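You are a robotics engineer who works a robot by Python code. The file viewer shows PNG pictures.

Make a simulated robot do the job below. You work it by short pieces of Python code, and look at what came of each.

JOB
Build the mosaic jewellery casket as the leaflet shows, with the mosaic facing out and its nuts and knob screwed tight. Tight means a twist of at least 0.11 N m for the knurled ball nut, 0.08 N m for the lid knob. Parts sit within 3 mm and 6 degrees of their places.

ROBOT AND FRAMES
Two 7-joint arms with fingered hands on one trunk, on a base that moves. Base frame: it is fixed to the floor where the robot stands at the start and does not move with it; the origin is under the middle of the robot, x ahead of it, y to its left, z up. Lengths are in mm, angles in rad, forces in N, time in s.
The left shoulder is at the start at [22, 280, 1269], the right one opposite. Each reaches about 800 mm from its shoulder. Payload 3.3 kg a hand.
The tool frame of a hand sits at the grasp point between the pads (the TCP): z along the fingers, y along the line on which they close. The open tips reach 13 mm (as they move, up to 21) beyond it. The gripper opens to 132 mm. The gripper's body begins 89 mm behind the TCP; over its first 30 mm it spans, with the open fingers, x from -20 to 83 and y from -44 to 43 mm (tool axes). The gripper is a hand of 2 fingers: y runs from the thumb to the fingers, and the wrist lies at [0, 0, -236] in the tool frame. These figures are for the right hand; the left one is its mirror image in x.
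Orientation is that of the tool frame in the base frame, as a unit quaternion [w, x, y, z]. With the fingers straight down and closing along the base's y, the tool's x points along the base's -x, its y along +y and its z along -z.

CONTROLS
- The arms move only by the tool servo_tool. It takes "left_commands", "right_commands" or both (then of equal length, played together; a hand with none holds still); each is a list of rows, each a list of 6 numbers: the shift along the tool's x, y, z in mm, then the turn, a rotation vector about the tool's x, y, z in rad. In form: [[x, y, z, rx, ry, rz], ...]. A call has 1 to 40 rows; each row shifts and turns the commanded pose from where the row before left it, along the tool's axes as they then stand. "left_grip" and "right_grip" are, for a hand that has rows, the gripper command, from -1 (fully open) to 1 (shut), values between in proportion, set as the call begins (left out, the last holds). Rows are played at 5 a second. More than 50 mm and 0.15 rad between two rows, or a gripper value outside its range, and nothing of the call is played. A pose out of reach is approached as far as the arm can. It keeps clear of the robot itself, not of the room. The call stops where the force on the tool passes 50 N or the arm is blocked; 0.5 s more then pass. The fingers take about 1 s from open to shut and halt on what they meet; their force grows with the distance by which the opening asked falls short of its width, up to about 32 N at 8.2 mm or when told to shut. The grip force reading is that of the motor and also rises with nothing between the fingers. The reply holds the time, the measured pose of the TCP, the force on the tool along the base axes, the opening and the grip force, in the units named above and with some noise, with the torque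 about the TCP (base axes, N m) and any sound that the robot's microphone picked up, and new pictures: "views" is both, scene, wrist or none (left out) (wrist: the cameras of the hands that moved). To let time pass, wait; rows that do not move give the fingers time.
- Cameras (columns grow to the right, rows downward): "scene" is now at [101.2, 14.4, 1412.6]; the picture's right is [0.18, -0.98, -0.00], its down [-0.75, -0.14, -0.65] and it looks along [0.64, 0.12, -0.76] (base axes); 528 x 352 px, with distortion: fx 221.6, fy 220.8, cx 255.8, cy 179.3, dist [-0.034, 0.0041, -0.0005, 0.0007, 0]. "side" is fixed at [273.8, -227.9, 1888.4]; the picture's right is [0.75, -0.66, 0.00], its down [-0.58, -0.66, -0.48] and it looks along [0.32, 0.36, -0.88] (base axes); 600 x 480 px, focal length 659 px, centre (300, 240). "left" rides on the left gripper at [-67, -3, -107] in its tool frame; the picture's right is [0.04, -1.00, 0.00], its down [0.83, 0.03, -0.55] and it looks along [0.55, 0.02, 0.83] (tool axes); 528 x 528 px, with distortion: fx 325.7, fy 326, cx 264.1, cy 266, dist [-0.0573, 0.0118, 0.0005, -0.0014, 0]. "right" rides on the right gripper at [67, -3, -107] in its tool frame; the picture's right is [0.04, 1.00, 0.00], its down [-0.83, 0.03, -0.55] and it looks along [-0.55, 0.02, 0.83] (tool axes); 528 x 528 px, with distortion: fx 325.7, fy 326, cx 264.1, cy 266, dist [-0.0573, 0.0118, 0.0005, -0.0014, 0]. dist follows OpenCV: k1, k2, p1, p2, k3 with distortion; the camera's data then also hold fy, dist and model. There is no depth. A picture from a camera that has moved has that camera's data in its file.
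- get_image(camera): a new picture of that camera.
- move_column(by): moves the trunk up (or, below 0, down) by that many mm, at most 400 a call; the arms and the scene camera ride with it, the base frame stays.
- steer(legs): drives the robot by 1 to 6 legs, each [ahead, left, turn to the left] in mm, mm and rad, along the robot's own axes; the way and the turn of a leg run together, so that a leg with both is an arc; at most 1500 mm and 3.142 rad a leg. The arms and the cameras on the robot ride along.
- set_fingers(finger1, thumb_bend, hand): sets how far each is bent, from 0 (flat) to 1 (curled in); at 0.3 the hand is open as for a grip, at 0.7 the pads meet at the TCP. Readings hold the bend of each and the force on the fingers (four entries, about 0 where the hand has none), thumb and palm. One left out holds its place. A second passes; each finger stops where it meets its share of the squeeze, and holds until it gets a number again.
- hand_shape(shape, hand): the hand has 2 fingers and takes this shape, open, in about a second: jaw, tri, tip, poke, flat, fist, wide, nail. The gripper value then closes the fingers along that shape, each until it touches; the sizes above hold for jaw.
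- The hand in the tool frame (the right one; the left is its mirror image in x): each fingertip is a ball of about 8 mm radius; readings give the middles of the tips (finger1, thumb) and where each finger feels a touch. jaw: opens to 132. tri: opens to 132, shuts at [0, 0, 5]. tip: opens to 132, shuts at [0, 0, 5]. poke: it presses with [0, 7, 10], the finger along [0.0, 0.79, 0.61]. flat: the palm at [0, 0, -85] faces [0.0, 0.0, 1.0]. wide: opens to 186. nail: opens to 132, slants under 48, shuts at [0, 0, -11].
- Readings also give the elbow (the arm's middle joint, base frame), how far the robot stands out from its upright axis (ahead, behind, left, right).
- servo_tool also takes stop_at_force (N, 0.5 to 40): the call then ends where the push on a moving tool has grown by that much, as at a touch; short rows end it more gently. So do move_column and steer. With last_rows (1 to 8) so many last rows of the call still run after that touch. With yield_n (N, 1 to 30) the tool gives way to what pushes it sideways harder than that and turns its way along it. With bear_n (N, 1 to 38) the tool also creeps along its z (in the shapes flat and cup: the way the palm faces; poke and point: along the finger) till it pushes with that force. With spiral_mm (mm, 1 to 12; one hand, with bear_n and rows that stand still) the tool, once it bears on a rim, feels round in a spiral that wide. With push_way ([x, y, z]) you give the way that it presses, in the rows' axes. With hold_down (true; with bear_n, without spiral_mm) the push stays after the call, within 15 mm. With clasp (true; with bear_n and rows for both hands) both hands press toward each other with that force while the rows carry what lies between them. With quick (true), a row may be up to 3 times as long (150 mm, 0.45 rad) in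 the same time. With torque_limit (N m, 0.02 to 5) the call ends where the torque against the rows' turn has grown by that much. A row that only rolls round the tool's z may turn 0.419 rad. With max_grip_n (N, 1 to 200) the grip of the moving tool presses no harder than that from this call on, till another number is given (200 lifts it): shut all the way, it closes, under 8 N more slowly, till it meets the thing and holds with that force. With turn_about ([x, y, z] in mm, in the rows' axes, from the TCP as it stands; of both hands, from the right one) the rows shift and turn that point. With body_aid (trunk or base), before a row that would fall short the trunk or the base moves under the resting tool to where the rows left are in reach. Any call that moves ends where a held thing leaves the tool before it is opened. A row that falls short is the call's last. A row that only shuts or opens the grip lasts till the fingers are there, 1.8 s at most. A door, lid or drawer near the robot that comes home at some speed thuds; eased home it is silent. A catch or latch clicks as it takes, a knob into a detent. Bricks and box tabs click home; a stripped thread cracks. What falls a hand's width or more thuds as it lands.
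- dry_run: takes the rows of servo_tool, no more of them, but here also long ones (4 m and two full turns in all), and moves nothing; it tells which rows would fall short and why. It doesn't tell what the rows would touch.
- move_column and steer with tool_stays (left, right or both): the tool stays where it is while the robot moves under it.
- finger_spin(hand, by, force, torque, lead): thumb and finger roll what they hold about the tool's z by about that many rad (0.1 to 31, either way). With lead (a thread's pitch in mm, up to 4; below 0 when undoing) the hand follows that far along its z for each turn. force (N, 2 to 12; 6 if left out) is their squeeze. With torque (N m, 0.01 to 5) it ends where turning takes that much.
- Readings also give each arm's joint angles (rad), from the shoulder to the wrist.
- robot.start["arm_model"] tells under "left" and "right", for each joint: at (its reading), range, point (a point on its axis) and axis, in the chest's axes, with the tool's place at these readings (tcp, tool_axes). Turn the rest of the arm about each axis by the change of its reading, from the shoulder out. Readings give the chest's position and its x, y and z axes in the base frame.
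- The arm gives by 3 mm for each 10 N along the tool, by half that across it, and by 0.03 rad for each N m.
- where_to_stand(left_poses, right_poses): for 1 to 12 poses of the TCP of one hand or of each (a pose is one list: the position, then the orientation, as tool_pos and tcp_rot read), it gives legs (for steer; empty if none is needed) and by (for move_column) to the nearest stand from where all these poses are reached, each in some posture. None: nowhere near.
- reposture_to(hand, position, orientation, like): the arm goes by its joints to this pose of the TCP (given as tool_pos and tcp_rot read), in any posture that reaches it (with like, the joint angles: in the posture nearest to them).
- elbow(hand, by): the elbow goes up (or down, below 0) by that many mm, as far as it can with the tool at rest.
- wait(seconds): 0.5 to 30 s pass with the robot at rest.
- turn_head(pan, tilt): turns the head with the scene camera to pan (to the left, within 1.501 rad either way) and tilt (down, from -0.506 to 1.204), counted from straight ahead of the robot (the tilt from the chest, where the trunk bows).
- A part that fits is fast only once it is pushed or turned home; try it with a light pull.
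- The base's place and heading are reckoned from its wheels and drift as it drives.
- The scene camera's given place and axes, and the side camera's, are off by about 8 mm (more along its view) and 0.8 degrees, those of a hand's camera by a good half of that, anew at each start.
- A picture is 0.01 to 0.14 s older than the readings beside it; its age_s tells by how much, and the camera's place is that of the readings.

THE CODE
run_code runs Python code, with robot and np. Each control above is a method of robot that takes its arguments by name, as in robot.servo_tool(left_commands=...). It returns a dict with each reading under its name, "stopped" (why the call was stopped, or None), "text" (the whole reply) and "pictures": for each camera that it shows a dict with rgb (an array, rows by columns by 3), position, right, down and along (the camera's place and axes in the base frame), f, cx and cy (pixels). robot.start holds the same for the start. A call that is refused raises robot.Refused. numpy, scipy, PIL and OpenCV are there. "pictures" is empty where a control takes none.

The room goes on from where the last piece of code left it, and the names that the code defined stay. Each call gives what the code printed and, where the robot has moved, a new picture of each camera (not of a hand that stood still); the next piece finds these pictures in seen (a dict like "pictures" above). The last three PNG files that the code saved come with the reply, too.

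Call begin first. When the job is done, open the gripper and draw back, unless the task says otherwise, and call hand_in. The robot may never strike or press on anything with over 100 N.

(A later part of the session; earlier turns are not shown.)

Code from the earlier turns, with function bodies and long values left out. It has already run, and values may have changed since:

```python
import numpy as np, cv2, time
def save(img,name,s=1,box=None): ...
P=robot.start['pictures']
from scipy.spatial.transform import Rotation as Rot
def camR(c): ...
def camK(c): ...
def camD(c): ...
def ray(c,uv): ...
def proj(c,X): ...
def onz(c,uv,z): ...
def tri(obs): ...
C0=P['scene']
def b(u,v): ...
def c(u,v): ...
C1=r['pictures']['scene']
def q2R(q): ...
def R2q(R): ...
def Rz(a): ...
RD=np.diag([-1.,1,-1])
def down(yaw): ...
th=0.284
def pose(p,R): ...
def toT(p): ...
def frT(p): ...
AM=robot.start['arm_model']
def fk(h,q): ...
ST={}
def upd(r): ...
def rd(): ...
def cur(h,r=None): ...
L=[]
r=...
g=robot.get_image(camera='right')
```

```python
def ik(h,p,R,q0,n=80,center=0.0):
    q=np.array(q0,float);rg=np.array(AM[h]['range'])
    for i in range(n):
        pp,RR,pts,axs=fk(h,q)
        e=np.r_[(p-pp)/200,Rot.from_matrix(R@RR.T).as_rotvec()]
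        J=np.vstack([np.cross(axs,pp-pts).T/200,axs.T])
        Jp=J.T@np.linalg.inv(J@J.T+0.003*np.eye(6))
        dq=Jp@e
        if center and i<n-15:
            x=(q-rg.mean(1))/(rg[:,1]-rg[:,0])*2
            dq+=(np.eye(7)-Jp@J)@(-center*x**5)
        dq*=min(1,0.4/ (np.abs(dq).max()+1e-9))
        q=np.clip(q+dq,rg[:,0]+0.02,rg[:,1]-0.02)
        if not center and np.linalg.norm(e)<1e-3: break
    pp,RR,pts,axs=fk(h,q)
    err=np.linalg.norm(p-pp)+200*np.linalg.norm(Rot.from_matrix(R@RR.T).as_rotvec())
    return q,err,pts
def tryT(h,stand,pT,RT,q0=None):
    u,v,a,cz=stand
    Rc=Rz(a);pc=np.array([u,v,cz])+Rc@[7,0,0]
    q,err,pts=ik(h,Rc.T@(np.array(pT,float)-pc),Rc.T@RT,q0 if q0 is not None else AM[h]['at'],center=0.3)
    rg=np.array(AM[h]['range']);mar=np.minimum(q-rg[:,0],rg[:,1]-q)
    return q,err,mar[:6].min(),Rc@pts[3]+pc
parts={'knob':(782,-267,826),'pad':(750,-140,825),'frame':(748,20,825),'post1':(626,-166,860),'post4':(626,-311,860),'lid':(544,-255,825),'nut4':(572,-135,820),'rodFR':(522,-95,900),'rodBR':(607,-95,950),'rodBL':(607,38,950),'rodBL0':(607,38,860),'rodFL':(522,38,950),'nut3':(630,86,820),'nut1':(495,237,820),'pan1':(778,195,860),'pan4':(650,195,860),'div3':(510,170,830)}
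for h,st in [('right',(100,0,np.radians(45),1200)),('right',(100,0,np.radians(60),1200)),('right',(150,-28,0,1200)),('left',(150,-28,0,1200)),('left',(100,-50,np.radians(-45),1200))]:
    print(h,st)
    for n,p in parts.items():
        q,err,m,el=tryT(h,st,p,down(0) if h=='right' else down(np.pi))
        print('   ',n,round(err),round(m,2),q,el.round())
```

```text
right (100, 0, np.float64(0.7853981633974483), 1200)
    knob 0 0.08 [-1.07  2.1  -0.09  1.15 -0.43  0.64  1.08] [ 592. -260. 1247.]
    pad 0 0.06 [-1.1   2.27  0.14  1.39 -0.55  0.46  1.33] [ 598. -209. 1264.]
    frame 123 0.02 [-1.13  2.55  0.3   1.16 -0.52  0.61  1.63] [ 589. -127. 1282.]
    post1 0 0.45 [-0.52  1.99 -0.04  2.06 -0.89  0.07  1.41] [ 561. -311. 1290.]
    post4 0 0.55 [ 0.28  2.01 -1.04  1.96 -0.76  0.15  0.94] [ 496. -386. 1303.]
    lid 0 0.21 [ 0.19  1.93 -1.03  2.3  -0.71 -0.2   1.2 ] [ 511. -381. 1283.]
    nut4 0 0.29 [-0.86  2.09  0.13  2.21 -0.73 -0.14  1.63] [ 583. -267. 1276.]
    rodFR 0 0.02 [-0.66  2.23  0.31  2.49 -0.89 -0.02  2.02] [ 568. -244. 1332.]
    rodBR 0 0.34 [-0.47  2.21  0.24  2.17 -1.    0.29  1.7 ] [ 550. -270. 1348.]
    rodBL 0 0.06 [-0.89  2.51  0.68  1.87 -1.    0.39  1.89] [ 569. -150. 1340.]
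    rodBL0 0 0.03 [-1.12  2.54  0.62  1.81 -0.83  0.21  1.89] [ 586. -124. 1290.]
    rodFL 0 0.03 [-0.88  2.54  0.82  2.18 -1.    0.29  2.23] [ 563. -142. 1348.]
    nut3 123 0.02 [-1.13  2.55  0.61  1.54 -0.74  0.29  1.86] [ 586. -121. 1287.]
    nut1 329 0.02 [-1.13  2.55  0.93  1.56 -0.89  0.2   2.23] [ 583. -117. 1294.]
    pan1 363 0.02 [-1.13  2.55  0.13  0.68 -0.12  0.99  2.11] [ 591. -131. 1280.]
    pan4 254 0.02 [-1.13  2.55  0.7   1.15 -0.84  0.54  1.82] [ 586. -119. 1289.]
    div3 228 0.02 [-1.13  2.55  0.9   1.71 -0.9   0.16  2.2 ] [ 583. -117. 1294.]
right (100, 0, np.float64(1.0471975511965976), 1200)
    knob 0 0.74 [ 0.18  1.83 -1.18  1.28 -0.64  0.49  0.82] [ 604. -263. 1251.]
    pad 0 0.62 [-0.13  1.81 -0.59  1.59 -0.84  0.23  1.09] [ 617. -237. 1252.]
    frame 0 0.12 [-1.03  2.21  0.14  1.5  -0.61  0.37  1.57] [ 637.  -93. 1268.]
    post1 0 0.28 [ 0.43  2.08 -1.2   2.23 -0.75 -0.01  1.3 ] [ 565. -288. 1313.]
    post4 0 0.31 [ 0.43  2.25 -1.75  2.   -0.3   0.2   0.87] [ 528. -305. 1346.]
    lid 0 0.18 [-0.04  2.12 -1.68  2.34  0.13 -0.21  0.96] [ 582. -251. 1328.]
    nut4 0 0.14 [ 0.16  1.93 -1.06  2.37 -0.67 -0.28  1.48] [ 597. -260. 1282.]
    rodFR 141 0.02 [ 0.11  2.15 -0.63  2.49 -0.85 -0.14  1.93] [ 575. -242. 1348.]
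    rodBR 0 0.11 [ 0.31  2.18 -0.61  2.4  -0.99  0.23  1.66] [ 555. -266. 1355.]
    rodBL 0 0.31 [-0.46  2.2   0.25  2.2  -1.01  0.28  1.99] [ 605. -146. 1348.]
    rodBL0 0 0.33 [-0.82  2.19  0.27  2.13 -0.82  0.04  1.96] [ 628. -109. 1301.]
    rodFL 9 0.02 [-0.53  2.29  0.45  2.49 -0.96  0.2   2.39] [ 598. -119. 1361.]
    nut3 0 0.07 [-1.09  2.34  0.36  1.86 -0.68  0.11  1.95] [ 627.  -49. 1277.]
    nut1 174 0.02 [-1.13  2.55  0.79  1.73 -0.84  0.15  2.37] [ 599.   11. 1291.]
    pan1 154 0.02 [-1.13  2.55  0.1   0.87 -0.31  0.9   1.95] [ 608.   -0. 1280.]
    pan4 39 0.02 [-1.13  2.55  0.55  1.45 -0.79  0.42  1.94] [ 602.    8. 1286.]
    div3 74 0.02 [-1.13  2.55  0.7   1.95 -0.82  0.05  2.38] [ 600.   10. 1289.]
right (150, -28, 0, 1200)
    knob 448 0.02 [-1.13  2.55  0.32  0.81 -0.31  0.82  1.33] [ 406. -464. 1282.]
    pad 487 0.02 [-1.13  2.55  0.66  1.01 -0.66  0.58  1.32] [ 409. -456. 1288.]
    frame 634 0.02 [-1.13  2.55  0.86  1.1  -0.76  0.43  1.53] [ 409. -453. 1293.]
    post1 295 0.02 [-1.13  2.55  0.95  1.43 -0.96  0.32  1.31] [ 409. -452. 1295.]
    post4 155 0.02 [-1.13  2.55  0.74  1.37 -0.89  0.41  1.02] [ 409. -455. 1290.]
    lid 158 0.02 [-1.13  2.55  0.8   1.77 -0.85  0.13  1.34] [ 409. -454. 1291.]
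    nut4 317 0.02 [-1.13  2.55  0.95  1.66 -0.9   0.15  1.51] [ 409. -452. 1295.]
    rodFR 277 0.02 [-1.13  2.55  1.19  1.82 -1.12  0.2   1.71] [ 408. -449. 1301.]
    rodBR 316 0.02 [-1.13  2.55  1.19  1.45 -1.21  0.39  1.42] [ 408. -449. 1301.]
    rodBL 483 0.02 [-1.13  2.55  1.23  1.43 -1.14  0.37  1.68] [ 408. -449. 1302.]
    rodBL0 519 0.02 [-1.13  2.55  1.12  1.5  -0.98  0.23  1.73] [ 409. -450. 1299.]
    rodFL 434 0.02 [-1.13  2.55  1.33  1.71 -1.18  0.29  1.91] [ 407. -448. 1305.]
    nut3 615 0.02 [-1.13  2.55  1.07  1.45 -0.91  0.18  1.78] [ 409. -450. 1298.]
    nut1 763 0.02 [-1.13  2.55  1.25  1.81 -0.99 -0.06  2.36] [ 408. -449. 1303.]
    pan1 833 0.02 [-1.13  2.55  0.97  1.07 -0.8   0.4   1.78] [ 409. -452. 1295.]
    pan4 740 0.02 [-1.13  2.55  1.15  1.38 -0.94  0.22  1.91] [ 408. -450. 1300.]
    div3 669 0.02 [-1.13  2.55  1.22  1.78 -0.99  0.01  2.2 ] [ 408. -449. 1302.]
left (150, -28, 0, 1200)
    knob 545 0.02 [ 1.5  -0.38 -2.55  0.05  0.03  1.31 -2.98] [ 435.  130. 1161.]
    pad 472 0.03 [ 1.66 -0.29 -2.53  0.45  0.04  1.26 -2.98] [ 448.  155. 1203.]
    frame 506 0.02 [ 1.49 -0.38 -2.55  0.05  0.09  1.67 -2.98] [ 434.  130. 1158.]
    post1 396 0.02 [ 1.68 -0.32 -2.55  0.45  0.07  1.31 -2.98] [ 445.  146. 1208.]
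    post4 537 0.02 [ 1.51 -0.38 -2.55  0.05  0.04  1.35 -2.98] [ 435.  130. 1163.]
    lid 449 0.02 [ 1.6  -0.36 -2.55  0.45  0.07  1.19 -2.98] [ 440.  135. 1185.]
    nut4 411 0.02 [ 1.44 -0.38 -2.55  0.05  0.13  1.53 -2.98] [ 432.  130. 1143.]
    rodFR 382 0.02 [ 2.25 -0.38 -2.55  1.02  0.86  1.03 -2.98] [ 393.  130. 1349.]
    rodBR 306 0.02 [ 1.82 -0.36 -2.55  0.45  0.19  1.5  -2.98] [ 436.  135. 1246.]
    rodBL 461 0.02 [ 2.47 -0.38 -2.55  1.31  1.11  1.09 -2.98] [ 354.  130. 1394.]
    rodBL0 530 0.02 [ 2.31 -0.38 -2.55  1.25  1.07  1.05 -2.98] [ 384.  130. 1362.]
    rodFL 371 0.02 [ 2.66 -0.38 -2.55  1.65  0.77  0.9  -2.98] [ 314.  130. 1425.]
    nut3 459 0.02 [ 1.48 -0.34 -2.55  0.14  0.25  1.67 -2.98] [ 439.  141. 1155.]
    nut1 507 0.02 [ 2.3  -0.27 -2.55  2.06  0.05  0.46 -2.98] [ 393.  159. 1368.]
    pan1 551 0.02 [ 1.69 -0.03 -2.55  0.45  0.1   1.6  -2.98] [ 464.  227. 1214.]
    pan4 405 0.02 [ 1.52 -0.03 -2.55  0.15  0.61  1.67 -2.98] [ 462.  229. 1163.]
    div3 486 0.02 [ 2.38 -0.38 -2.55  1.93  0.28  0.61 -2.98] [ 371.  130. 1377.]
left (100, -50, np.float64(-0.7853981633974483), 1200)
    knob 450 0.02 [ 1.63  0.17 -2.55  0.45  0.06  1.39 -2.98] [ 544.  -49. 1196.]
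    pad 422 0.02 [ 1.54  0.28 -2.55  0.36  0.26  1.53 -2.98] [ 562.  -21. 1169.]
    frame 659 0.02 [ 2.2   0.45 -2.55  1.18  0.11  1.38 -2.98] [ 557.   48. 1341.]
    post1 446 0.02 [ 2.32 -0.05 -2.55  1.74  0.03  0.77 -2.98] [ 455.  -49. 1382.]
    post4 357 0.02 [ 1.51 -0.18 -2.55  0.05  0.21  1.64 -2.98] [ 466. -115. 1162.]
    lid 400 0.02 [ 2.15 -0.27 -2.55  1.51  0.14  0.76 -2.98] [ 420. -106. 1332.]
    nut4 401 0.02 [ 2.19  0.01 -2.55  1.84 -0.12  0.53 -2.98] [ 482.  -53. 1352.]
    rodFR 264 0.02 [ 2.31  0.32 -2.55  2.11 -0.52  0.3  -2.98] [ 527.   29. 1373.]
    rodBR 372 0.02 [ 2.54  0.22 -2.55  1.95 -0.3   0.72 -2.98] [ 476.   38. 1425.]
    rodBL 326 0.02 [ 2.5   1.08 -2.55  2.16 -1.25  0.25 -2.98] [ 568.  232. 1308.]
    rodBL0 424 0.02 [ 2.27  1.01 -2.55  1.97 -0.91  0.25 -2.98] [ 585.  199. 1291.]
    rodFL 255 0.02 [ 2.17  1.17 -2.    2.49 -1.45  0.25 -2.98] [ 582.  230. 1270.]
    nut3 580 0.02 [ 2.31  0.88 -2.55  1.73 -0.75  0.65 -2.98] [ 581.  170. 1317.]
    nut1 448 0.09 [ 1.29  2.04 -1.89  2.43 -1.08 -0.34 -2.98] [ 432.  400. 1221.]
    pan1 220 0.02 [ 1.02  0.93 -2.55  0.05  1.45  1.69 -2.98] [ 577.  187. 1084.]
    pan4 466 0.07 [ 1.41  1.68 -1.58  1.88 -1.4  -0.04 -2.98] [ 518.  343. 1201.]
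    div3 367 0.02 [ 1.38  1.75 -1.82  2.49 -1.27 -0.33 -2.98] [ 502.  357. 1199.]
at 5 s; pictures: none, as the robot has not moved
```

```python
from scipy.optimize import least_squares
_AX={h:np.array([np.array(a)/np.linalg.norm(a) for a in AM[h]['axis']]) for h in AM}
_PT={h:np.array(AM[h]['point']) for h in AM}
def rodr(a,t):
    K=np.array([[0,-a[2],a[1]],[a[2],0,-a[0]],[-a[1],a[0],0]]);return np.eye(3)+np.sin(t)*K+(1-np.cos(t))*K@K
def fk(h,q):
    m=AM[h];R=np.eye(3);t=np.zeros(3);pts=np.zeros((7,3));axs=np.zeros((7,3))
    for i in range(7):
        a=_AX[h][i];p=_PT[h][i];pts[i]=R@p+t;axs[i]=R@a
        Ri=rodr(a,q[i]-m['at'][i]);t=t+R@(p-Ri@p);R=R@Ri
    return R@np.array(m['tcp'])+t,R@np.array(m['tool_axes']).T,pts,axs
def ikb(h,p,R,q0,w=0.02):
    rg=np.array(AM[h]['range']);mid=rg.mean(1);hw=(rg[:,1]-rg[:,0])/2
    def f(q):
        pp,RR,_,_=fk(h,q);return np.r_[(pp-p)/200,Rot.from_matrix(RR@R.T).as_rotvec(),w*((q-mid)/hw)**3]
    def J(q):
        pp,RR,pts,axs=fk(h,q);return np.vstack([np.cross(axs,pp-pts).T/200,axs.T,np.diag(3*w*((q-mid)/hw)**2/hw)])
    s=least_squares(f,np.clip(q0,rg[:,0]+0.03,rg[:,1]-0.03),J,bounds=(rg[:,0]+0.01,rg[:,1]-0.01),max_nfev=60)
    e=200*np.linalg.norm(s.fun[:6]);return s.x,e,fk(h,s.x)[2]
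def tryT(h,stand,pT,RT,q0s=None):
    u,v,a,cz=stand
    Rc=Rz(a);pc=np.array([u,v,cz])+Rc@[7,0,0];rg=np.array(AM[h]['range']);out=[]
    for q0 in q0s or ([1.2,0.7,-1.2,1.4,-0.5,0.8,0],[-0.4,2.2,0.3,1.8,-1,0.3,1]):
        q,err,pts=ikb(h,Rc.T@(np.array(pT,float)-pc),Rc.T@RT,q0)
        mar=np.minimum(q-rg[:,0],rg[:,1]-q);out.append((round(err),round(mar[:6].min(),2),q,(Rc@pts[3]+pc).round()))
    return out
for h,st in [('right',(100,0,np.radians(45),1250)),('right',(150,-28,0,1200)),('left',(150,-28,0,1200)),('left',(100,-50,np.radians(-45),1250))]:
    print(h,st)
    for n,p in parts.items():
        o=tryT(h,st,p,down(0))
        print('   ',n,*o[0],'|',*o[1][:2])
```

```text
right (100, 0, np.float64(0.7853981633974483), 1250)
    knob 0 0.36 [ 1.28  1.17 -1.85  0.71 -1.11  0.32  0.42] [ 588. -270. 1204.] | 19 0.01
    pad 0 0.34 [ 1.37  1.08 -1.84  1.1  -1.13  0.11  0.84] [ 597. -244. 1212.] | 23 0.01
    frame 0 0.34 [ 1.42  0.54 -2.03  0.65 -1.12  0.33  1.  ] [ 586.  -89. 1200.] | 64 0.01
    post1 0 0.22 [ 1.29  1.45 -1.65  1.93 -1.25 -0.15  1.24] [ 558. -342. 1232.] | 0 0.33
    post4 0 0.64 [ 0.18  1.89 -1.06  1.87 -0.67  0.08  0.92] [ 516. -382. 1320.] | 0 0.64
    lid 0 0.33 [ 0.13  1.77 -1.06  2.18 -0.66 -0.29  1.12] [ 525. -380. 1287.] | 0 0.33
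    nut4 0 0.32 [ 1.15  1.34 -1.68  2.06 -1.15 -0.32  1.44] [ 570. -317. 1210.] | 0 0.02
    rodFR 0 0.1 [ 1.8   1.18 -2.12  2.41 -1.28 -0.19  1.96] [ 591. -272. 1267.] | 0 0.1
    rodBR 0 0.1 [ 2.07  1.23 -2.19  2.11 -1.37  0.07  1.62] [ 582. -291. 1295.] | 0 0.37
    rodBL 0 0.27 [ 1.95  0.75 -2.16  1.81 -1.19  0.19  1.81] [ 596. -154. 1322.] | 0 0.07
    rodBL0 0 0.32 [ 1.61  0.74 -2.03  1.67 -1.14 -0.01  1.7 ] [ 604. -144. 1250.] | 20 0.01
    rodFL 0 0.3 [ 1.97  0.68 -2.12  2.14 -1.16  0.11  2.19] [ 591. -136. 1332.] | 0 0.02
    nut3 0 0.35 [ 1.46  0.55 -1.96  1.27 -1.12  0.04  1.53] [ 589.  -91. 1213.] | 70 0.01
    nut1 0 0.3 [ 1.43 -0.05 -1.99  0.89 -1.16  0.14  1.79] [ 486.   49. 1200.] | 161 0.01
    pan1 49 0.01 [ 1.45  0.12 -2.56  0.31 -0.73  0.76  1.49] [ 530.    6. 1193.] | 135 0.01
    pan4 1 0.13 [ 1.53  0.02 -2.43  0.54 -0.99  0.68  1.54] [ 509.   33. 1218.] | 108 0.01
    div3 0 0.34 [ 1.51  0.23 -2.    1.38 -1.12  0.02  1.95] [ 547.   -8. 1222.] | 113 0.01
right (150, -28, 0, 1200)
    knob 55 0.01 [ 1.49 -0.04 -2.56  0.33 -0.74  0.75  0.87] [ 460. -281. 1154.] | 162 0.01
    pad 50 0.01 [ 1.5  -0.25 -2.56  0.36 -0.77  0.74  1.07] [ 448. -221. 1157.] | 195 0.01
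    frame 90 0.01 [ 1.52 -0.39 -2.56  0.46 -0.54  0.63  1.42] [ 434. -182. 1165.] | 282 0.01
    post1 0 0.33 [ 1.71 -0.01 -2.14  1.01 -1.14  0.41  1.07] [ 463. -282. 1226.] | 112 0.01
    post4 0 0.32 [ 1.73  0.39 -2.13  1.2  -1.15  0.32  0.84] [ 450. -396. 1232.] | 50 0.01
    lid 0 0.36 [ 1.68  0.44 -2.07  1.66 -1.11  0.06  1.21] [ 447. -408. 1218.] | 56 0.01
    nut4 0 0.35 [ 1.63  0.02 -2.06  1.27 -1.12  0.2   1.28] [ 464. -289. 1205.] | 128 0.01
    rodFR 0 0.37 [ 1.89 -0.03 -2.04  1.58 -1.09  0.32  1.61] [ 452. -274. 1282.] | 109 0.01
    rodBR 0 0.21 [ 1.96 -0.19 -2.21  1.06 -1.11  0.68  1.28] [ 439. -230. 1293.] | 118 0.01
    rodBL 37 0.01 [ 1.94 -0.39 -2.18  0.92 -0.96  0.67  1.48] [ 421. -175. 1279.] | 200 0.01
    rodBL0 39 0.01 [ 1.65 -0.39 -2.07  0.79 -1.05  0.38  1.31] [ 432. -173. 1209.] | 229 0.01
    rodFL 14 0.01 [ 1.89 -0.39 -1.85  1.07 -1.29  0.44  1.5 ] [ 420. -171. 1275.] | 182 0.01
    nut3 72 0.01 [ 1.47 -0.39 -1.93  0.68 -1.01  0.14  1.17] [ 429. -172. 1167.] | 285 0.01
    nut1 121 0.01 [ 1.12 -0.39 -1.43  1.   -1.04 -0.48  1.09] [ 407. -170. 1092.] | 374 0.01
    pan1 178 0.01 [ 1.13 -0.39 -0.81  0.51 -0.66 -0.75  0.  ] [ 417. -177. 1107.] | 398 0.01
    pan4 130 0.01 [ 1.29 -0.39 -1.34  0.67 -1.02 -0.39  0.81] [ 423. -171. 1137.] | 354 0.01
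    div3 84 0.01 [ 1.29 -0.39 -1.52  0.96 -1.19 -0.3   1.24] [ 421. -170. 1131.] | 319 0.01
left (150, -28, 0, 1200)
    knob 193 0.01 [ 1.11 -0.39 -1.    0.5  -0.63 -0.62 -2.99] [ 413.  120. 1101.] | 509 0.01
    pad 119 0.01 [ 1.53 -0.39 -2.52  0.54 -0.42  0.55 -1.62] [ 434.  127. 1169.] | 424 0.01
    frame 62 0.01 [ 1.49 -0.34 -2.56  0.35 -0.73  0.71 -1.96] [ 439.  140. 1156.] | 346 0.01
    post1 80 0.01 [ 1.56 -0.39 -1.87  0.75 -1.03  0.16 -1.91] [ 431.  117. 1190.] | 390 0.01
    post4 156 0.01 [ 1.27 -0.39 -1.43  0.79 -0.91 -0.35 -2.22] [ 421.  116. 1128.] | 487 0.01
    lid 107 0.01 [ 1.21 -0.39 -1.45  0.88 -1.09 -0.39 -2.08] [ 416.  116. 1115.] | 442 0.01
    nut4 51 0.01 [ 1.38 -0.39 -1.64  0.73 -1.23 -0.12 -2.04] [ 426.  116. 1151.] | 369 0.01
    rodFR 15 0.01 [ 1.7  -0.39 -1.78  1.01 -1.35  0.23 -1.72] [ 430.  116. 1228.] | 317 0.01
    rodBR 38 0.01 [ 1.93 -0.39 -2.17  0.92 -0.96  0.66 -1.66] [ 421.  120. 1279.] | 324 0.01
    rodBL 0 0.2 [ 1.97 -0.2  -2.23  1.06 -1.08  0.69 -1.84] [ 438.  173. 1294.] | 276 0.01
    rodBL0 0 0.19 [ 1.71 -0.21 -2.19  0.94 -1.1   0.49 -1.92] [ 452.  170. 1225.] | 271 0.01
    rodFL 0 0.37 [ 2.05 -0.03 -2.04  1.61 -1.07  0.46 -1.5 ] [ 436.  218. 1323.] | 277 0.01
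    nut3 0 0.26 [ 1.59 -0.14 -2.22  0.8  -1.08  0.46 -2.09] [ 458.  190. 1191.] | 270 0.01
    nut1 0 0.35 [ 1.68  0.62 -2.09  1.92 -1.12 -0.06 -1.87] [ 424.  401. 1215.] | 35 0.01
    pan1 50 0.01 [ 1.56 -0.07 -2.56  0.36 -0.81  0.79 -2.27] [ 462.  218. 1176.] | 258 0.01
    pan4 0 0.33 [ 1.72  0.14 -2.24  0.98 -1.09  0.47 -2.24] [ 463.  272. 1227.] | 232 0.01
    div3 0 0.38 [ 1.71  0.38 -2.09  1.82 -1.09  0.02 -1.73] [ 451.  339. 1228.] | 38 0.01
left (100, -50, np.float64(-0.7853981633974483), 1250)
    knob 64 0.01 [ 1.37  0.1  -2.56  0.28 -0.63  0.7  -1.57] [ 523.  -57. 1172.] | 168 0.01
    pad 4 0.01 [ 1.4   0.23 -2.56  0.36 -0.83  0.81 -1.79] [ 548.  -29. 1179.] | 93 0.01
    frame 0 0.37 [ 1.45  0.88 -1.98  1.04 -1.09  0.18 -2.14] [ 605.  137. 1215.] | 37 0.01
    post1 0 0.34 [ 1.6   0.46 -2.06  1.27 -1.12  0.16 -1.51] [ 582.   15. 1246.] | 61 0.01
    post4 17 0.01 [ 1.48 -0.15 -2.56  0.4  -0.87  0.78 -1.43] [ 473. -109. 1204.] | 147 0.01
    lid 0 0.34 [ 1.47  0.1  -2.03  1.   -1.12  0.16 -1.4 ] [ 522.  -70. 1211.] | 133 0.01
    nut4 0 0.37 [ 1.49  0.55 -2.    1.55 -1.1  -0.06 -1.36] [ 591.   42. 1218.] | 69 0.01
    rodFR 0 0.33 [ 1.79  0.65 -2.11  2.05 -1.14 -0.02 -1.  ] [ 597.   70. 1291.] | 11 0.01
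    rodBR 0 0.29 [ 1.95  0.72 -2.17  1.79 -1.18  0.21 -1.33] [ 596.   97. 1324.] | 0 0.04
    rodBL 0 0.12 [ 2.07  1.2  -2.2   2.11 -1.35  0.08 -1.49] [ 585.  234. 1298.] | 0 0.37
    rodBL0 0 0.26 [ 1.57  1.19 -1.96  1.96 -1.21 -0.15 -1.61] [ 593.  223. 1240.] | 0 0.1
    rodFL 0 0.02 [ 2.09  1.14 -2.21  2.49 -1.31  0.01 -1.07] [ 588.  220. 1307.] | 0 0.03
    nut3 0 0.33 [ 1.24  1.3  -1.73  1.81 -1.13 -0.19 -1.88] [ 577.  257. 1213.] | 0 0.03
    nut1 0 0.23 [ 0.    1.85 -1.27  2.28 -0.33 -0.4  -2.14] [ 523.  330. 1306.] | 0 0.23
    pan1 54 0.01 [ 0.95  1.03 -2.56  0.04  0.69  1.37 -1.24] [ 570.  219. 1137.] | 0 0.02
    pan4 0 0.66 [-0.32  1.83 -0.4   1.85 -0.81  0.05 -2.07] [ 547.  302. 1302.] | 0 0.66
    div3 0 0.18 [ 0.01  1.69 -0.85  2.33 -0.82 -0.44 -1.82] [ 534.  326. 1265.] | 0 0.18
at 5 s; pictures: none, as the robot has not moved
```

```python
print(toT(onz(P['left'],(750/2,820/2),0)),toT(onz(P['left'],(595/2,968/2),800)),toT(onz(P['left'],(545/2,590/2),0)))
r=robot.turn_head(pan=1.45,tilt=0.55); save(r['pictures']['scene']['rgb'],'a.png',2)
r=robot.turn_head(pan=0.28,tilt=0.3); save(r['pictures']['scene']['rgb'],'b.png',2)
r=robot.turn_head(pan=-1.2,tilt=0.6); save(r['pictures']['scene']['rgb'],'c.png',2)
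for st in [(105,30,np.radians(55),1250),(105,20,np.radians(50),1250)]:
    print(st)
    for n,p in parts.items():
        o=tryT('right',st,p,down(0))
        print('   ',n,*o[0],'|',*o[1][:2])
```

```text
[-1472.43   111.23     0.  ] [-423.41  416.17  800.  ] [-346.26  452.35    0.  ]
(105, 30, np.float64(0.9599310885968813), 1250)
    knob 0 0.54 [ 0.26  1.56 -1.    0.99 -0.92  0.37  0.51] [ 598. -261. 1230.] | 0 0.54
    pad 0 0.39 [ 0.82  1.5  -1.31  1.37 -1.08  0.05  0.83] [ 606. -245. 1224.] | 0 0.25
    frame 0 0.33 [ 1.38  1.09 -1.84  1.23 -1.13  0.06  1.12] [ 637. -126. 1214.] | 19 0.01
    post1 0 0.41 [ 0.24  1.91 -1.12  2.1  -0.67 -0.09  1.22] [ 576. -279. 1324.] | 0 0.41
    post4 0 0.53 [-0.06  2.04 -1.56  1.88  0.05  0.16  0.97] [ 574. -263. 1357.] | 0 0.53
    lid 0 0.33 [-0.13  1.94 -1.51  2.18  0.08 -0.25  0.96] [ 584. -264. 1328.] | 0 0.33
    nut4 0 0.3 [ 0.11  1.73 -1.03  2.22 -0.69 -0.35  1.34] [ 592. -269. 1276.] | 0 0.3
    rodFR 14 0.01 [-0.64  2.34 -0.53  2.5  -0.21 -0.27  1.68] [ 603. -128. 1391.] | 14 0.01
    rodBR 0 0.17 [ 0.08  2.06 -0.56  2.34 -0.91  0.06  1.59] [ 571. -252. 1377.] | 0 0.17
    rodBL 0 0.13 [ 2.06  1.17 -2.19  2.14 -1.34  0.07  1.88] [ 632. -156. 1301.] | 0 0.34
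    rodBL0 0 0.26 [ 1.56  1.16 -1.96  2.   -1.21 -0.16  1.76] [ 637. -145. 1240.] | 0 0.08
    rodFL 0 0.04 [ 2.06  1.02 -2.2   2.48 -1.26  0.01  2.33] [ 632. -118. 1318.] | 0 0.04
    nut3 0 0.34 [ 1.41  0.98 -1.9   1.68 -1.13 -0.13  1.65] [ 636.  -93. 1214.] | 20 0.01
    nut1 0 0.34 [ 1.48  0.35 -1.98  1.5  -1.12 -0.05  2.11] [ 570.   74. 1214.] | 100 0.01
    pan1 9 0.01 [ 1.46  0.34 -2.56  0.36 -0.88  0.84  1.37] [ 573.   66. 1199.] | 68 0.01
    pan4 0 0.32 [ 1.58  0.61 -2.03  1.26 -1.15  0.15  1.64] [ 612.   11. 1243.] | 40 0.01
    div3 0 0.34 [ 1.51  0.58 -2.01  1.81 -1.12 -0.15  2.17] [ 607.   20. 1225.] | 59 0.01
(105, 20, np.float64(0.8726646259971648), 1250)
    knob 0 0.38 [ 1.05  1.4  -1.61  0.87 -1.08  0.27  0.41] [ 593. -272. 1212.] | 0 0.38
    pad 0 0.34 [ 1.23  1.32 -1.68  1.27 -1.13  0.05  0.84] [ 604. -249. 1215.] | 0 0.01
    frame 0 0.34 [ 1.42  0.87 -1.91  1.04 -1.13  0.14  1.1 ] [ 622. -117. 1211.] | 38 0.01
    post1 0 0.46 [-0.11  1.8  -0.58  2.06 -0.85 -0.09  1.27] [ 572. -304. 1300.] | 0 0.46
    post4 0 0.56 [ 0.2   2.   -1.39  1.9  -0.37  0.12  0.91] [ 536. -331. 1346.] | 0 0.56
    lid 0 0.31 [ 0.05  1.9  -1.35  2.2  -0.27 -0.27  1.02] [ 553. -323. 1321.] | 0 0.31
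    nut4 0 0.35 [ 0.43  1.54 -1.06  2.16 -1.04 -0.36  1.38] [ 573. -309. 1227.] | 0 0.35
    rodFR 6 0.01 [ 1.87  1.43 -2.2   2.5  -1.33 -0.21  1.91] [ 594. -275. 1255.] | 4 0.01
    rodBR 0 0.24 [-0.3   2.06 -0.11  2.27 -0.94  0.09  1.65] [ 574. -258. 1370.] | 0 0.24
    rodBL 0 0.21 [ 2.01  0.97 -2.18  2.01 -1.25  0.12  1.86] [ 619. -155. 1315.] | 0 0.22
    rodBL0 0 0.29 [ 1.6   0.97 -2.01  1.87 -1.17 -0.1   1.75] [ 626. -144. 1246.] | 0 0.01
    rodFL 0 0.17 [ 2.01  0.86 -2.15  2.34 -1.21  0.05  2.28] [ 616. -125. 1326.] | 0 0.15
    nut3 0 0.35 [ 1.45  0.79 -1.94  1.53 -1.12 -0.06  1.62] [ 620.  -93. 1215.] | 41 0.01
    nut1 0 0.33 [ 1.47  0.19 -1.98  1.28 -1.13  0.02  2.  ] [ 540.   60. 1210.] | 127 0.01
    pan1 25 0.01 [ 1.46  0.23 -2.56  0.34 -0.82  0.81  1.43] [ 555.   41. 1196.] | 97 0.01
    pan4 0 0.32 [ 1.56  0.38 -2.05  0.99 -1.15  0.25  1.54] [ 579.   16. 1236.] | 70 0.01
    div3 0 0.35 [ 1.52  0.42 -2.01  1.64 -1.12 -0.08  2.09] [ 584.    7. 1225.] | 83 0.01
at 11 s; pictures: scene, side, a.png, b.png, c.png
```

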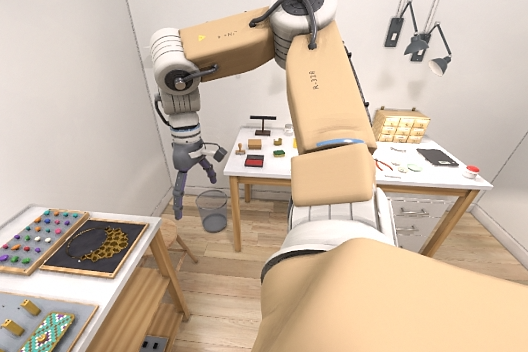

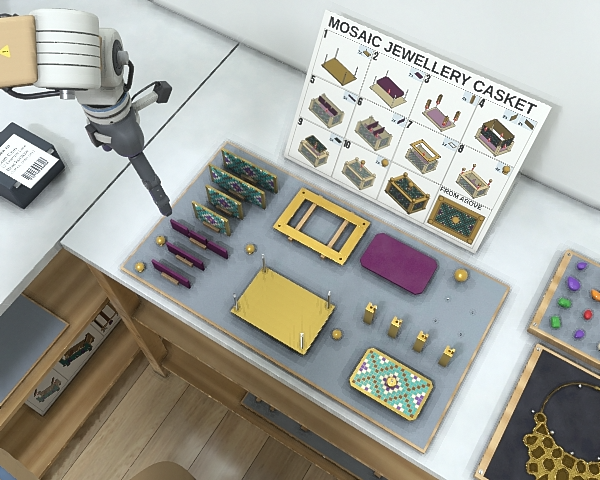

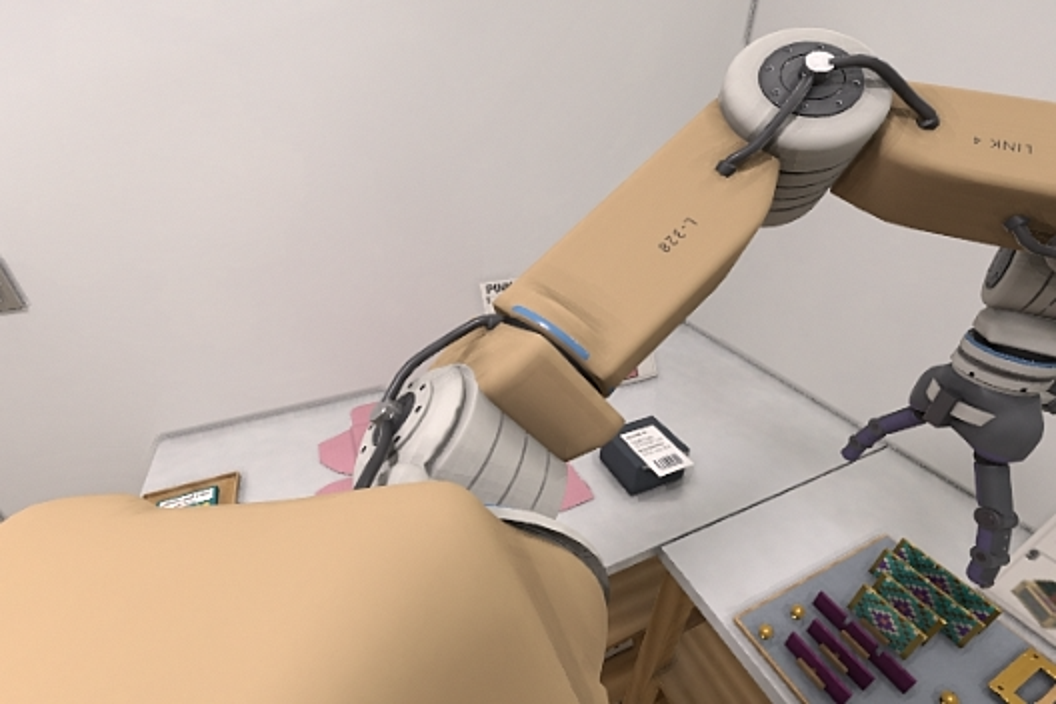

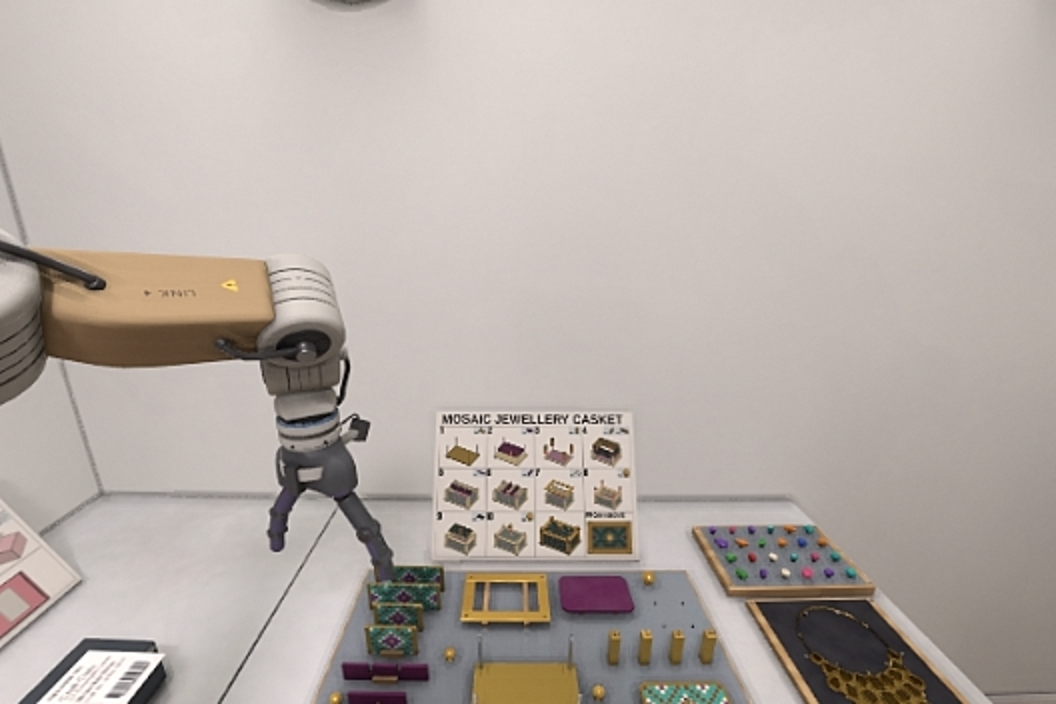

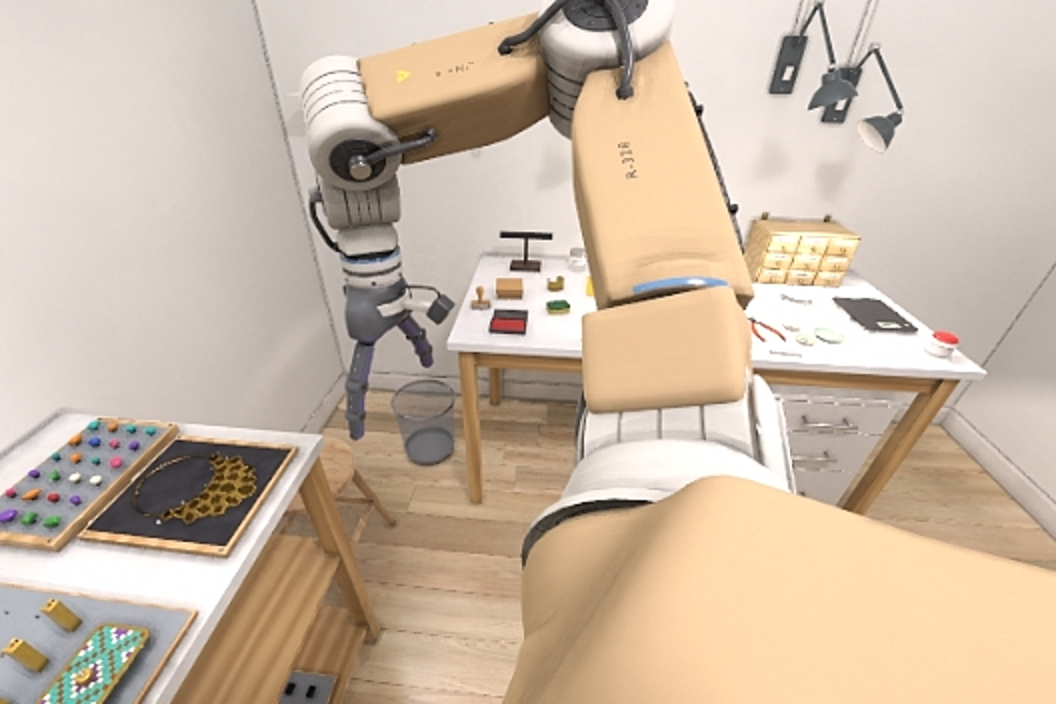

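```python
r=upd(robot.steer(legs=[[0,0,th+np.radians(50)]])); print(r['stopped'],r['robot x, y, heading'])
def legto(u,v,aT=None):
    x,y,hd=ST['robot x, y, heading'];t=frT([u,v,0])-[x,y,0];d=Rz(-hd)@t
    return [float(d[0]),float(d[1]),0.0]
r=upd(robot.steer(legs=[legto(60,5)])); print(r['text'])
r=upd(robot.turn_head(pan=-0.87,tilt=0.85))
```

```text
None [0.6, 0.2, 1.176]
t: 15.6
left_tool_pos: [-84.9, 567.4, 1112.0]
left_tcp_rot: [-0.002, -0.556, 0.832, 0.0]
left_force: [1.2, -0.4, -0.2]
left_moment: [0.01, 0.0, -0.02]
left_finger_gap: 131.8
left_grasp_force: 0.1
left_shape: jaw
left_bend: [0.3, 0.3]
left_finger forces: [0.0, 0.0, 0.1, 0.0, 0.0, 0.1]
left_fingertips: [[0.7, 73.4, 5.3], [0.2, -74.4, 5.0]]
left_joint angles: [2.297, 0.469, -2.367, 1.384, -1.285, 0.688, -2.384]
left_elbow: [-219.8, 393.0, 1428.8]
right_tool_pos: [589.0, 170.0, 1108.7]
right_tcp_rot: [-0.001, -0.556, 0.831, 0.0]
right_force: [-0.2, 0.2, 0.3]
right_moment: [-0.02, 0.01, 0.02]
right_finger_gap: 132.1
right_grasp_force: 0.0
right_shape: jaw
right_bend: [0.3, 0.3]
right_finger forces: [0.1, 0.0, 0.0, 0.1, 0.0, 0.0]
right_fingertips: [[0.6, 74.1, 4.8], [0.3, -74.5, 5.2]]
right_joint angles: [-0.405, 2.332, 0.401, 1.887, -1.194, 0.599, 0.749]
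right_elbow: [549.1, -43.2, 1447.2]
trunk travel left (down, up): [-550.0, 211.0]
robot x, y, heading: [57.5, 19.6, 1.177]
stands out: [542.0, 311.0, 470.0, 561.0]
chest position: [58.1, 26.6, 1268.7]
chest axes: [[0.3828, 0.9237, -0.0139], [-0.9238, 0.3828, 0.0006], [0.0059, 0.0126, 0.9999]]
head pan, tilt: [-1.199, 0.6]
at 17 s; pictures: scene, right, left, side
```

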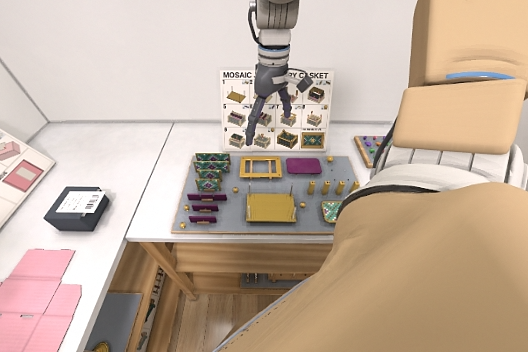

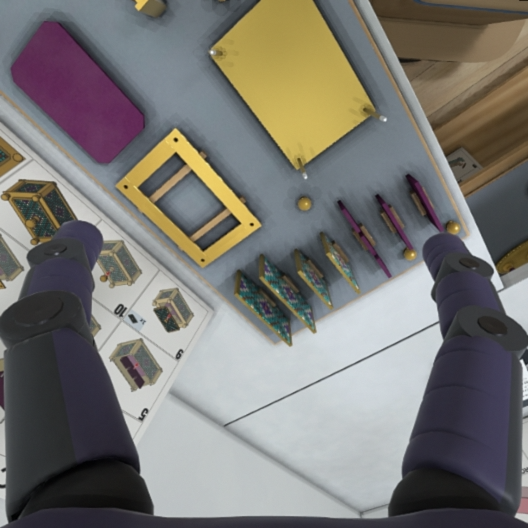

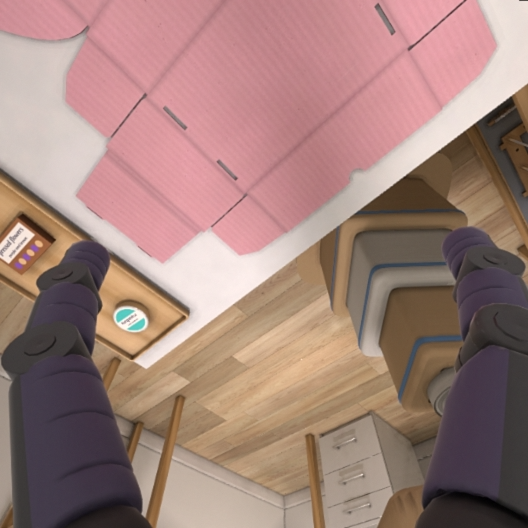

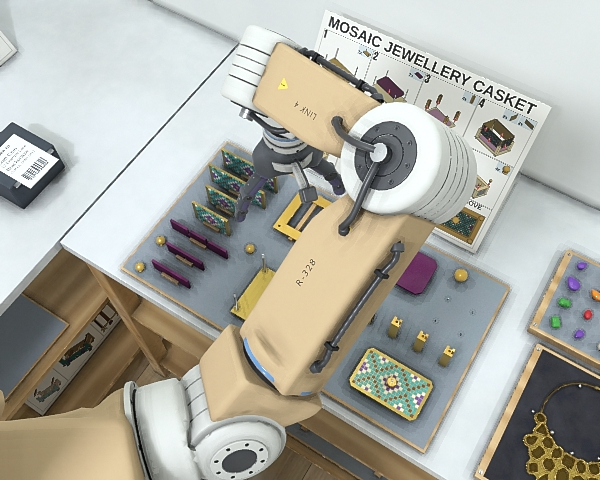

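```python
RT=Rz(-th)
def curT(h='right'):
    p,R=cur(h); return RT@p,RT@R
def camT(c):
    d=dict(c)
    for k in ('position','right','down','along'): d[k]=RT@np.array(c[k],float)
    return d
def mkrows(p0,R0,p1,R1,step=25,astep=0.12,n=None):
    rv=Rot.from_matrix(R0.T@R1).as_rotvec();d=np.array(p1,float)-p0
    n=n or max(1,int(np.ceil(max(np.linalg.norm(d)/step,np.linalg.norm(rv)/astep))))
    rows=[]
    for i in range(n):
        Ri=R0@Rot.from_rotvec(rv*i/n).as_matrix()
        rows.append([float(x) for x in np.r_[Ri.T@d/n,rv/n]])
    return rows
Z6=[0.0]*6
def servo(rows,h='right',grip=None,**kw):
    a={h+'_commands':rows}
    if grip is not None: a[h+'_grip']=float(grip)
    r=upd(robot.servo_tool(**a,**kw))
    if r['stopped']: print('STOPPED:',r['stopped'])
    return r
def perr(p,R,h='right'):
    p0,R0=curT(h); return np.array(p,float)-p0,Rot.from_matrix(R@R0.T).as_rotvec()
def dry(p,R,h='right'):
    p0,R0=curT(h);return robot.dry_run(**{h+'_commands':mkrows(p0,R0,p,R,45,0.14)[:40]})
def go(p,R=None,h='right',step=25,astep=0.12,fix=1,tol=0.3,grip=None,v=True,**kw):
    p0,R0=curT(h);R=R0 if R is None else R;p=np.array(p,float)
    rows=mkrows(p0,R0,p,R,step,astep)
    for i in range(0,len(rows),40):
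        r=servo(rows[i:i+40],h,grip,**kw)
        if r['stopped']: return r
    for k in range(fix):
        e,a=perr(p,R,h)
        if np.linalg.norm(e)<tol and np.linalg.norm(a)<0.004: break
        if np.linalg.norm(e)>8 or np.linalg.norm(a)>0.08: print('FAR OFF',e,a);print(r['text'][:300]);break
        p0,R0=curT(h);r=servo(mkrows(p0,R0,p,R),h)
    if v:
        e,a=perr(p,R,h);print('at',curT(h)[0],'err',e,(a*1000).round(),'q',np.array(ST[h+'_joint angles']))
    return r
VIEWS={}
def snap(name=None,cam='right',n=1):
    cs=[robot.get_image(camera=cam)['pictures'][cam] for i in range(n)]
    c=camT(cs[-1])
    if n>1: c['rgb']=np.mean([x['rgb'].astype(float) for x in cs],0).round().astype(np.uint8)
    if cam in('left','right'): c['tp'],c['tR']=curT(cam)
    if name: VIEWS[name]=c
    return c
def show(c,f='a.png',s=2,box=None): save(c['rgb'],f,s,box)
print(curT())
d=dry([430,-40,1110],down(np.radians(70))); print(d)
```

```text
(array([ 613.03,   -1.53, 1108.5 ]), array([[-0.63, -0.78, -0.  ],
       [-0.78,  0.63, -0.  ],
       [ 0.  ,  0.  , -1.  ]]))
{'stopped': None, 'text': 'right hand would fall short: row 4, 5 (row 4: joint 4 at its end (1 is at the shoulder); short by 8.0 mm and 0.017 rad; the last pose is in reach with the trunk moved by -100.0 mm; with body_aid the robot looks for a place from which the rows are in reach)\nright fingertips at the last pose, as now bent (base frame): [[347.0, 85.0, 1106.0], [495.0, 76.0, 1106.0]]', 'right hand would fall short': 'row 4, 5 (row 4: joint 4 at its end (1 is at the shoulder); short by 8.0 mm and 0.017 rad; the last pose is in reach with the trunk moved by -100.0 mm; with body_aid the robot looks for a place from which the rows are in reach)', 'right fingertips at the last pose, as now bent (base frame)': [[347.0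, 85.0, 1106.0], [495.0, 76.0, 1106.0]], 'pictures': {}}
at 17 s; pictures: scene, side
```

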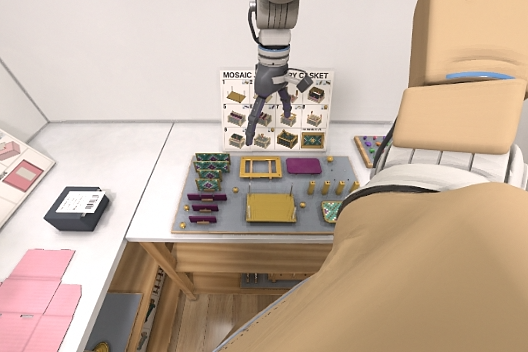

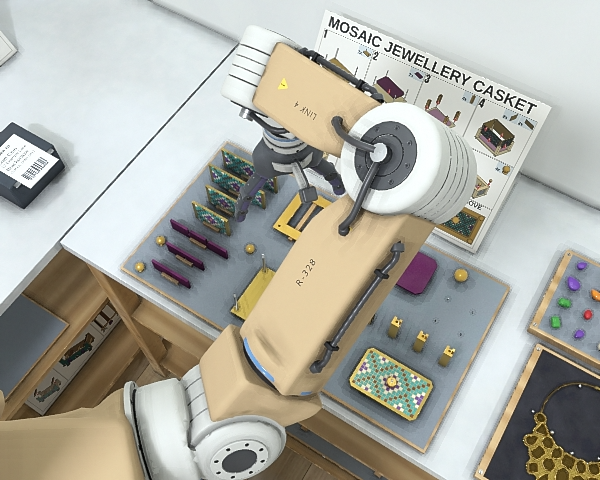

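```python
def dr(p,R,h='right'):
    t=dry(p,R,h)['text'].split('\n')[0]; print(t[:400]); return t
R=down(np.radians(10))
t=dr([500,40,1100],R)
if 'short' not in t:
    go([500,40,1100],R); c=snap('gap'); show(c); print(c['position'])
```

```text
every row is in reach
at [ 498.93   40.84 1099.9 ] err [ 1.07 -0.84  0.1 ] [ 2. -0.  4.] q [-0.48  2.41  0.7   2.25 -1.1   0.55  2.03]
[ 433.89   27.53 1206.5 ]
at 20 s; pictures: scene, right, side, a.png
```

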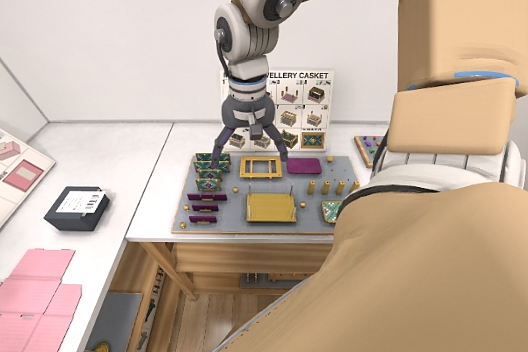

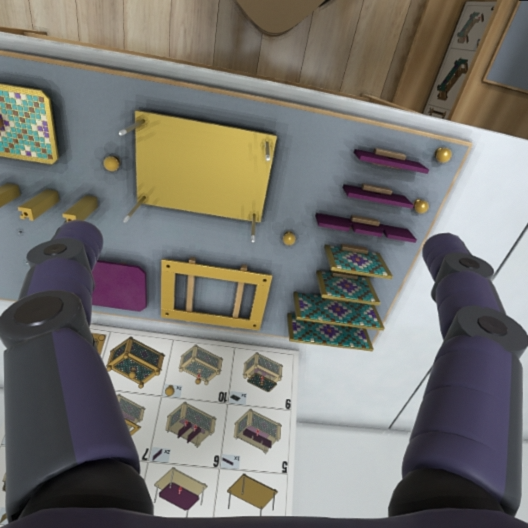

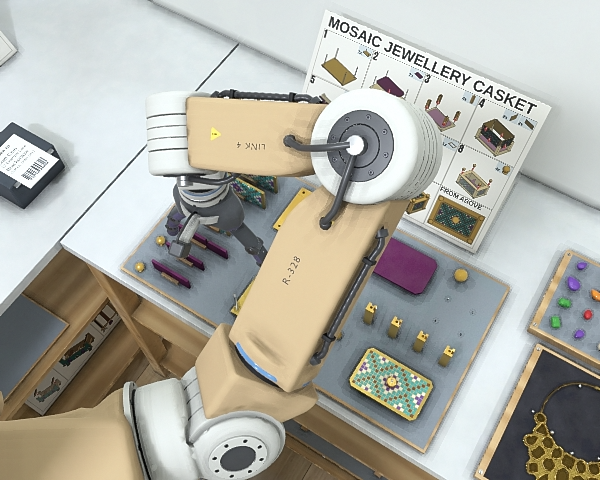

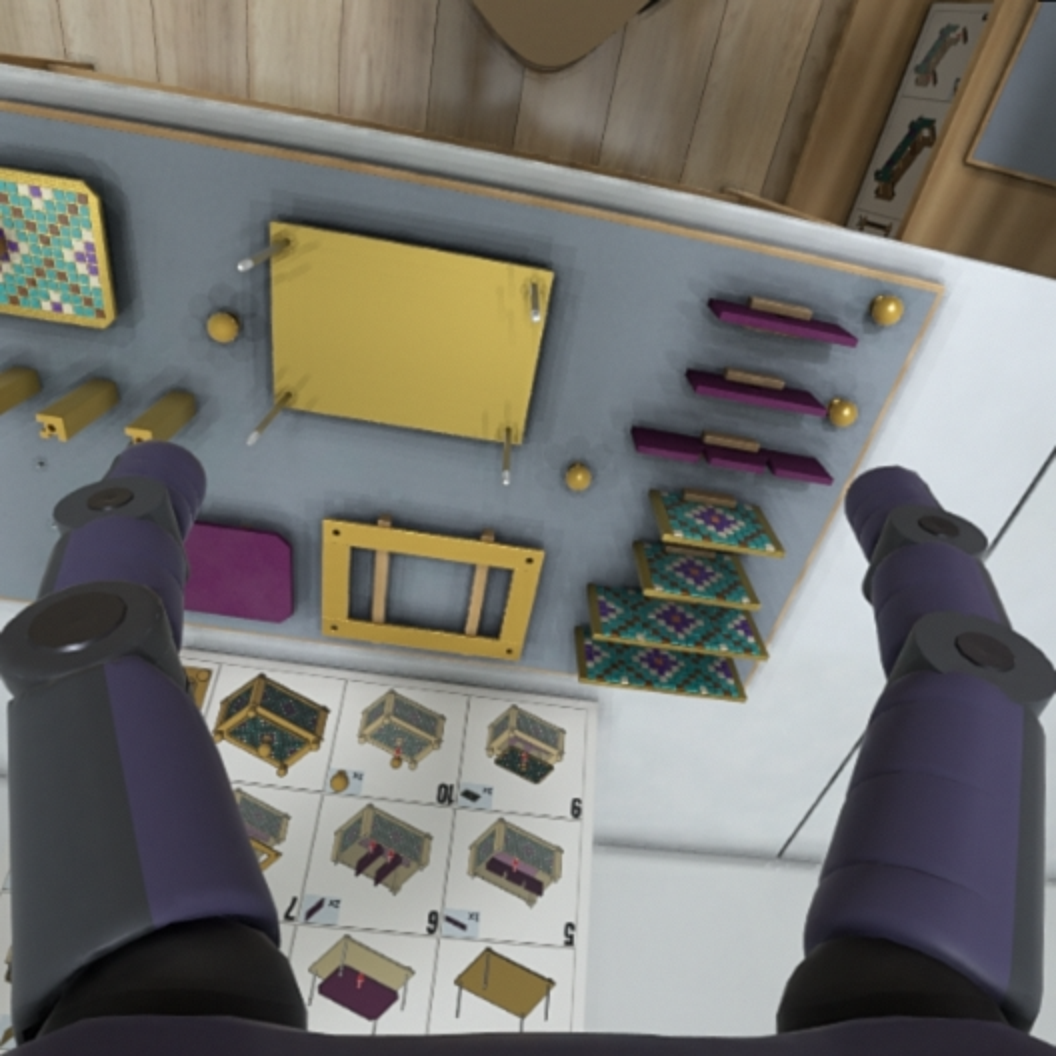

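```python
for z in (100,200,300): print(onz(c,(542/2,71/2),z))
print(onz(c,(535/2,160/2),800),onz(c,(95/2,65/2),0),onz(c,(725/2,188/2),0),onz(c,(400/2,133/2),200),onz(c,(400/2,133/2),500))
print(onz(c,(943/2,289/2),806))
```

```text
[383.38  34.66 100.  ]
[387.94  34.02 200.  ]
[392.51  33.37 300.  ]
[456.75  35.38 800.  ] [ 505.36 -648.3     0.  ] [473.34 369.99   0.  ] [ 495.84 -137.    200.  ] [477.38 -87.96 500.  ]
[468.35 291.16 806.  ]
at 20 s; pictures: none, as the robot has not moved
```

```python
r=upd(robot.steer(legs=[legto(98,15)])); print(r['stopped'],toT(r['robot x, y, heading'][:2]+[0]) if isinstance(r['robot x, y, heading'],list) else r['robot x, y, heading'],r['robot x, y, heading'])
c=snap('gap2'); show(c); print(curT())
```

```text
None [96.46 15.7   0.  ] [88.2, 42.1, 1.182]
(array([ 535.74,   54.16, 1100.1 ]), array([[-0.99, -0.17,  0.  ],
       [-0.17,  0.99,  0.  ],
       [-0.  ,  0.  , -1.  ]]))
at 21 s; pictures: scene, right, left, side, a.png
```

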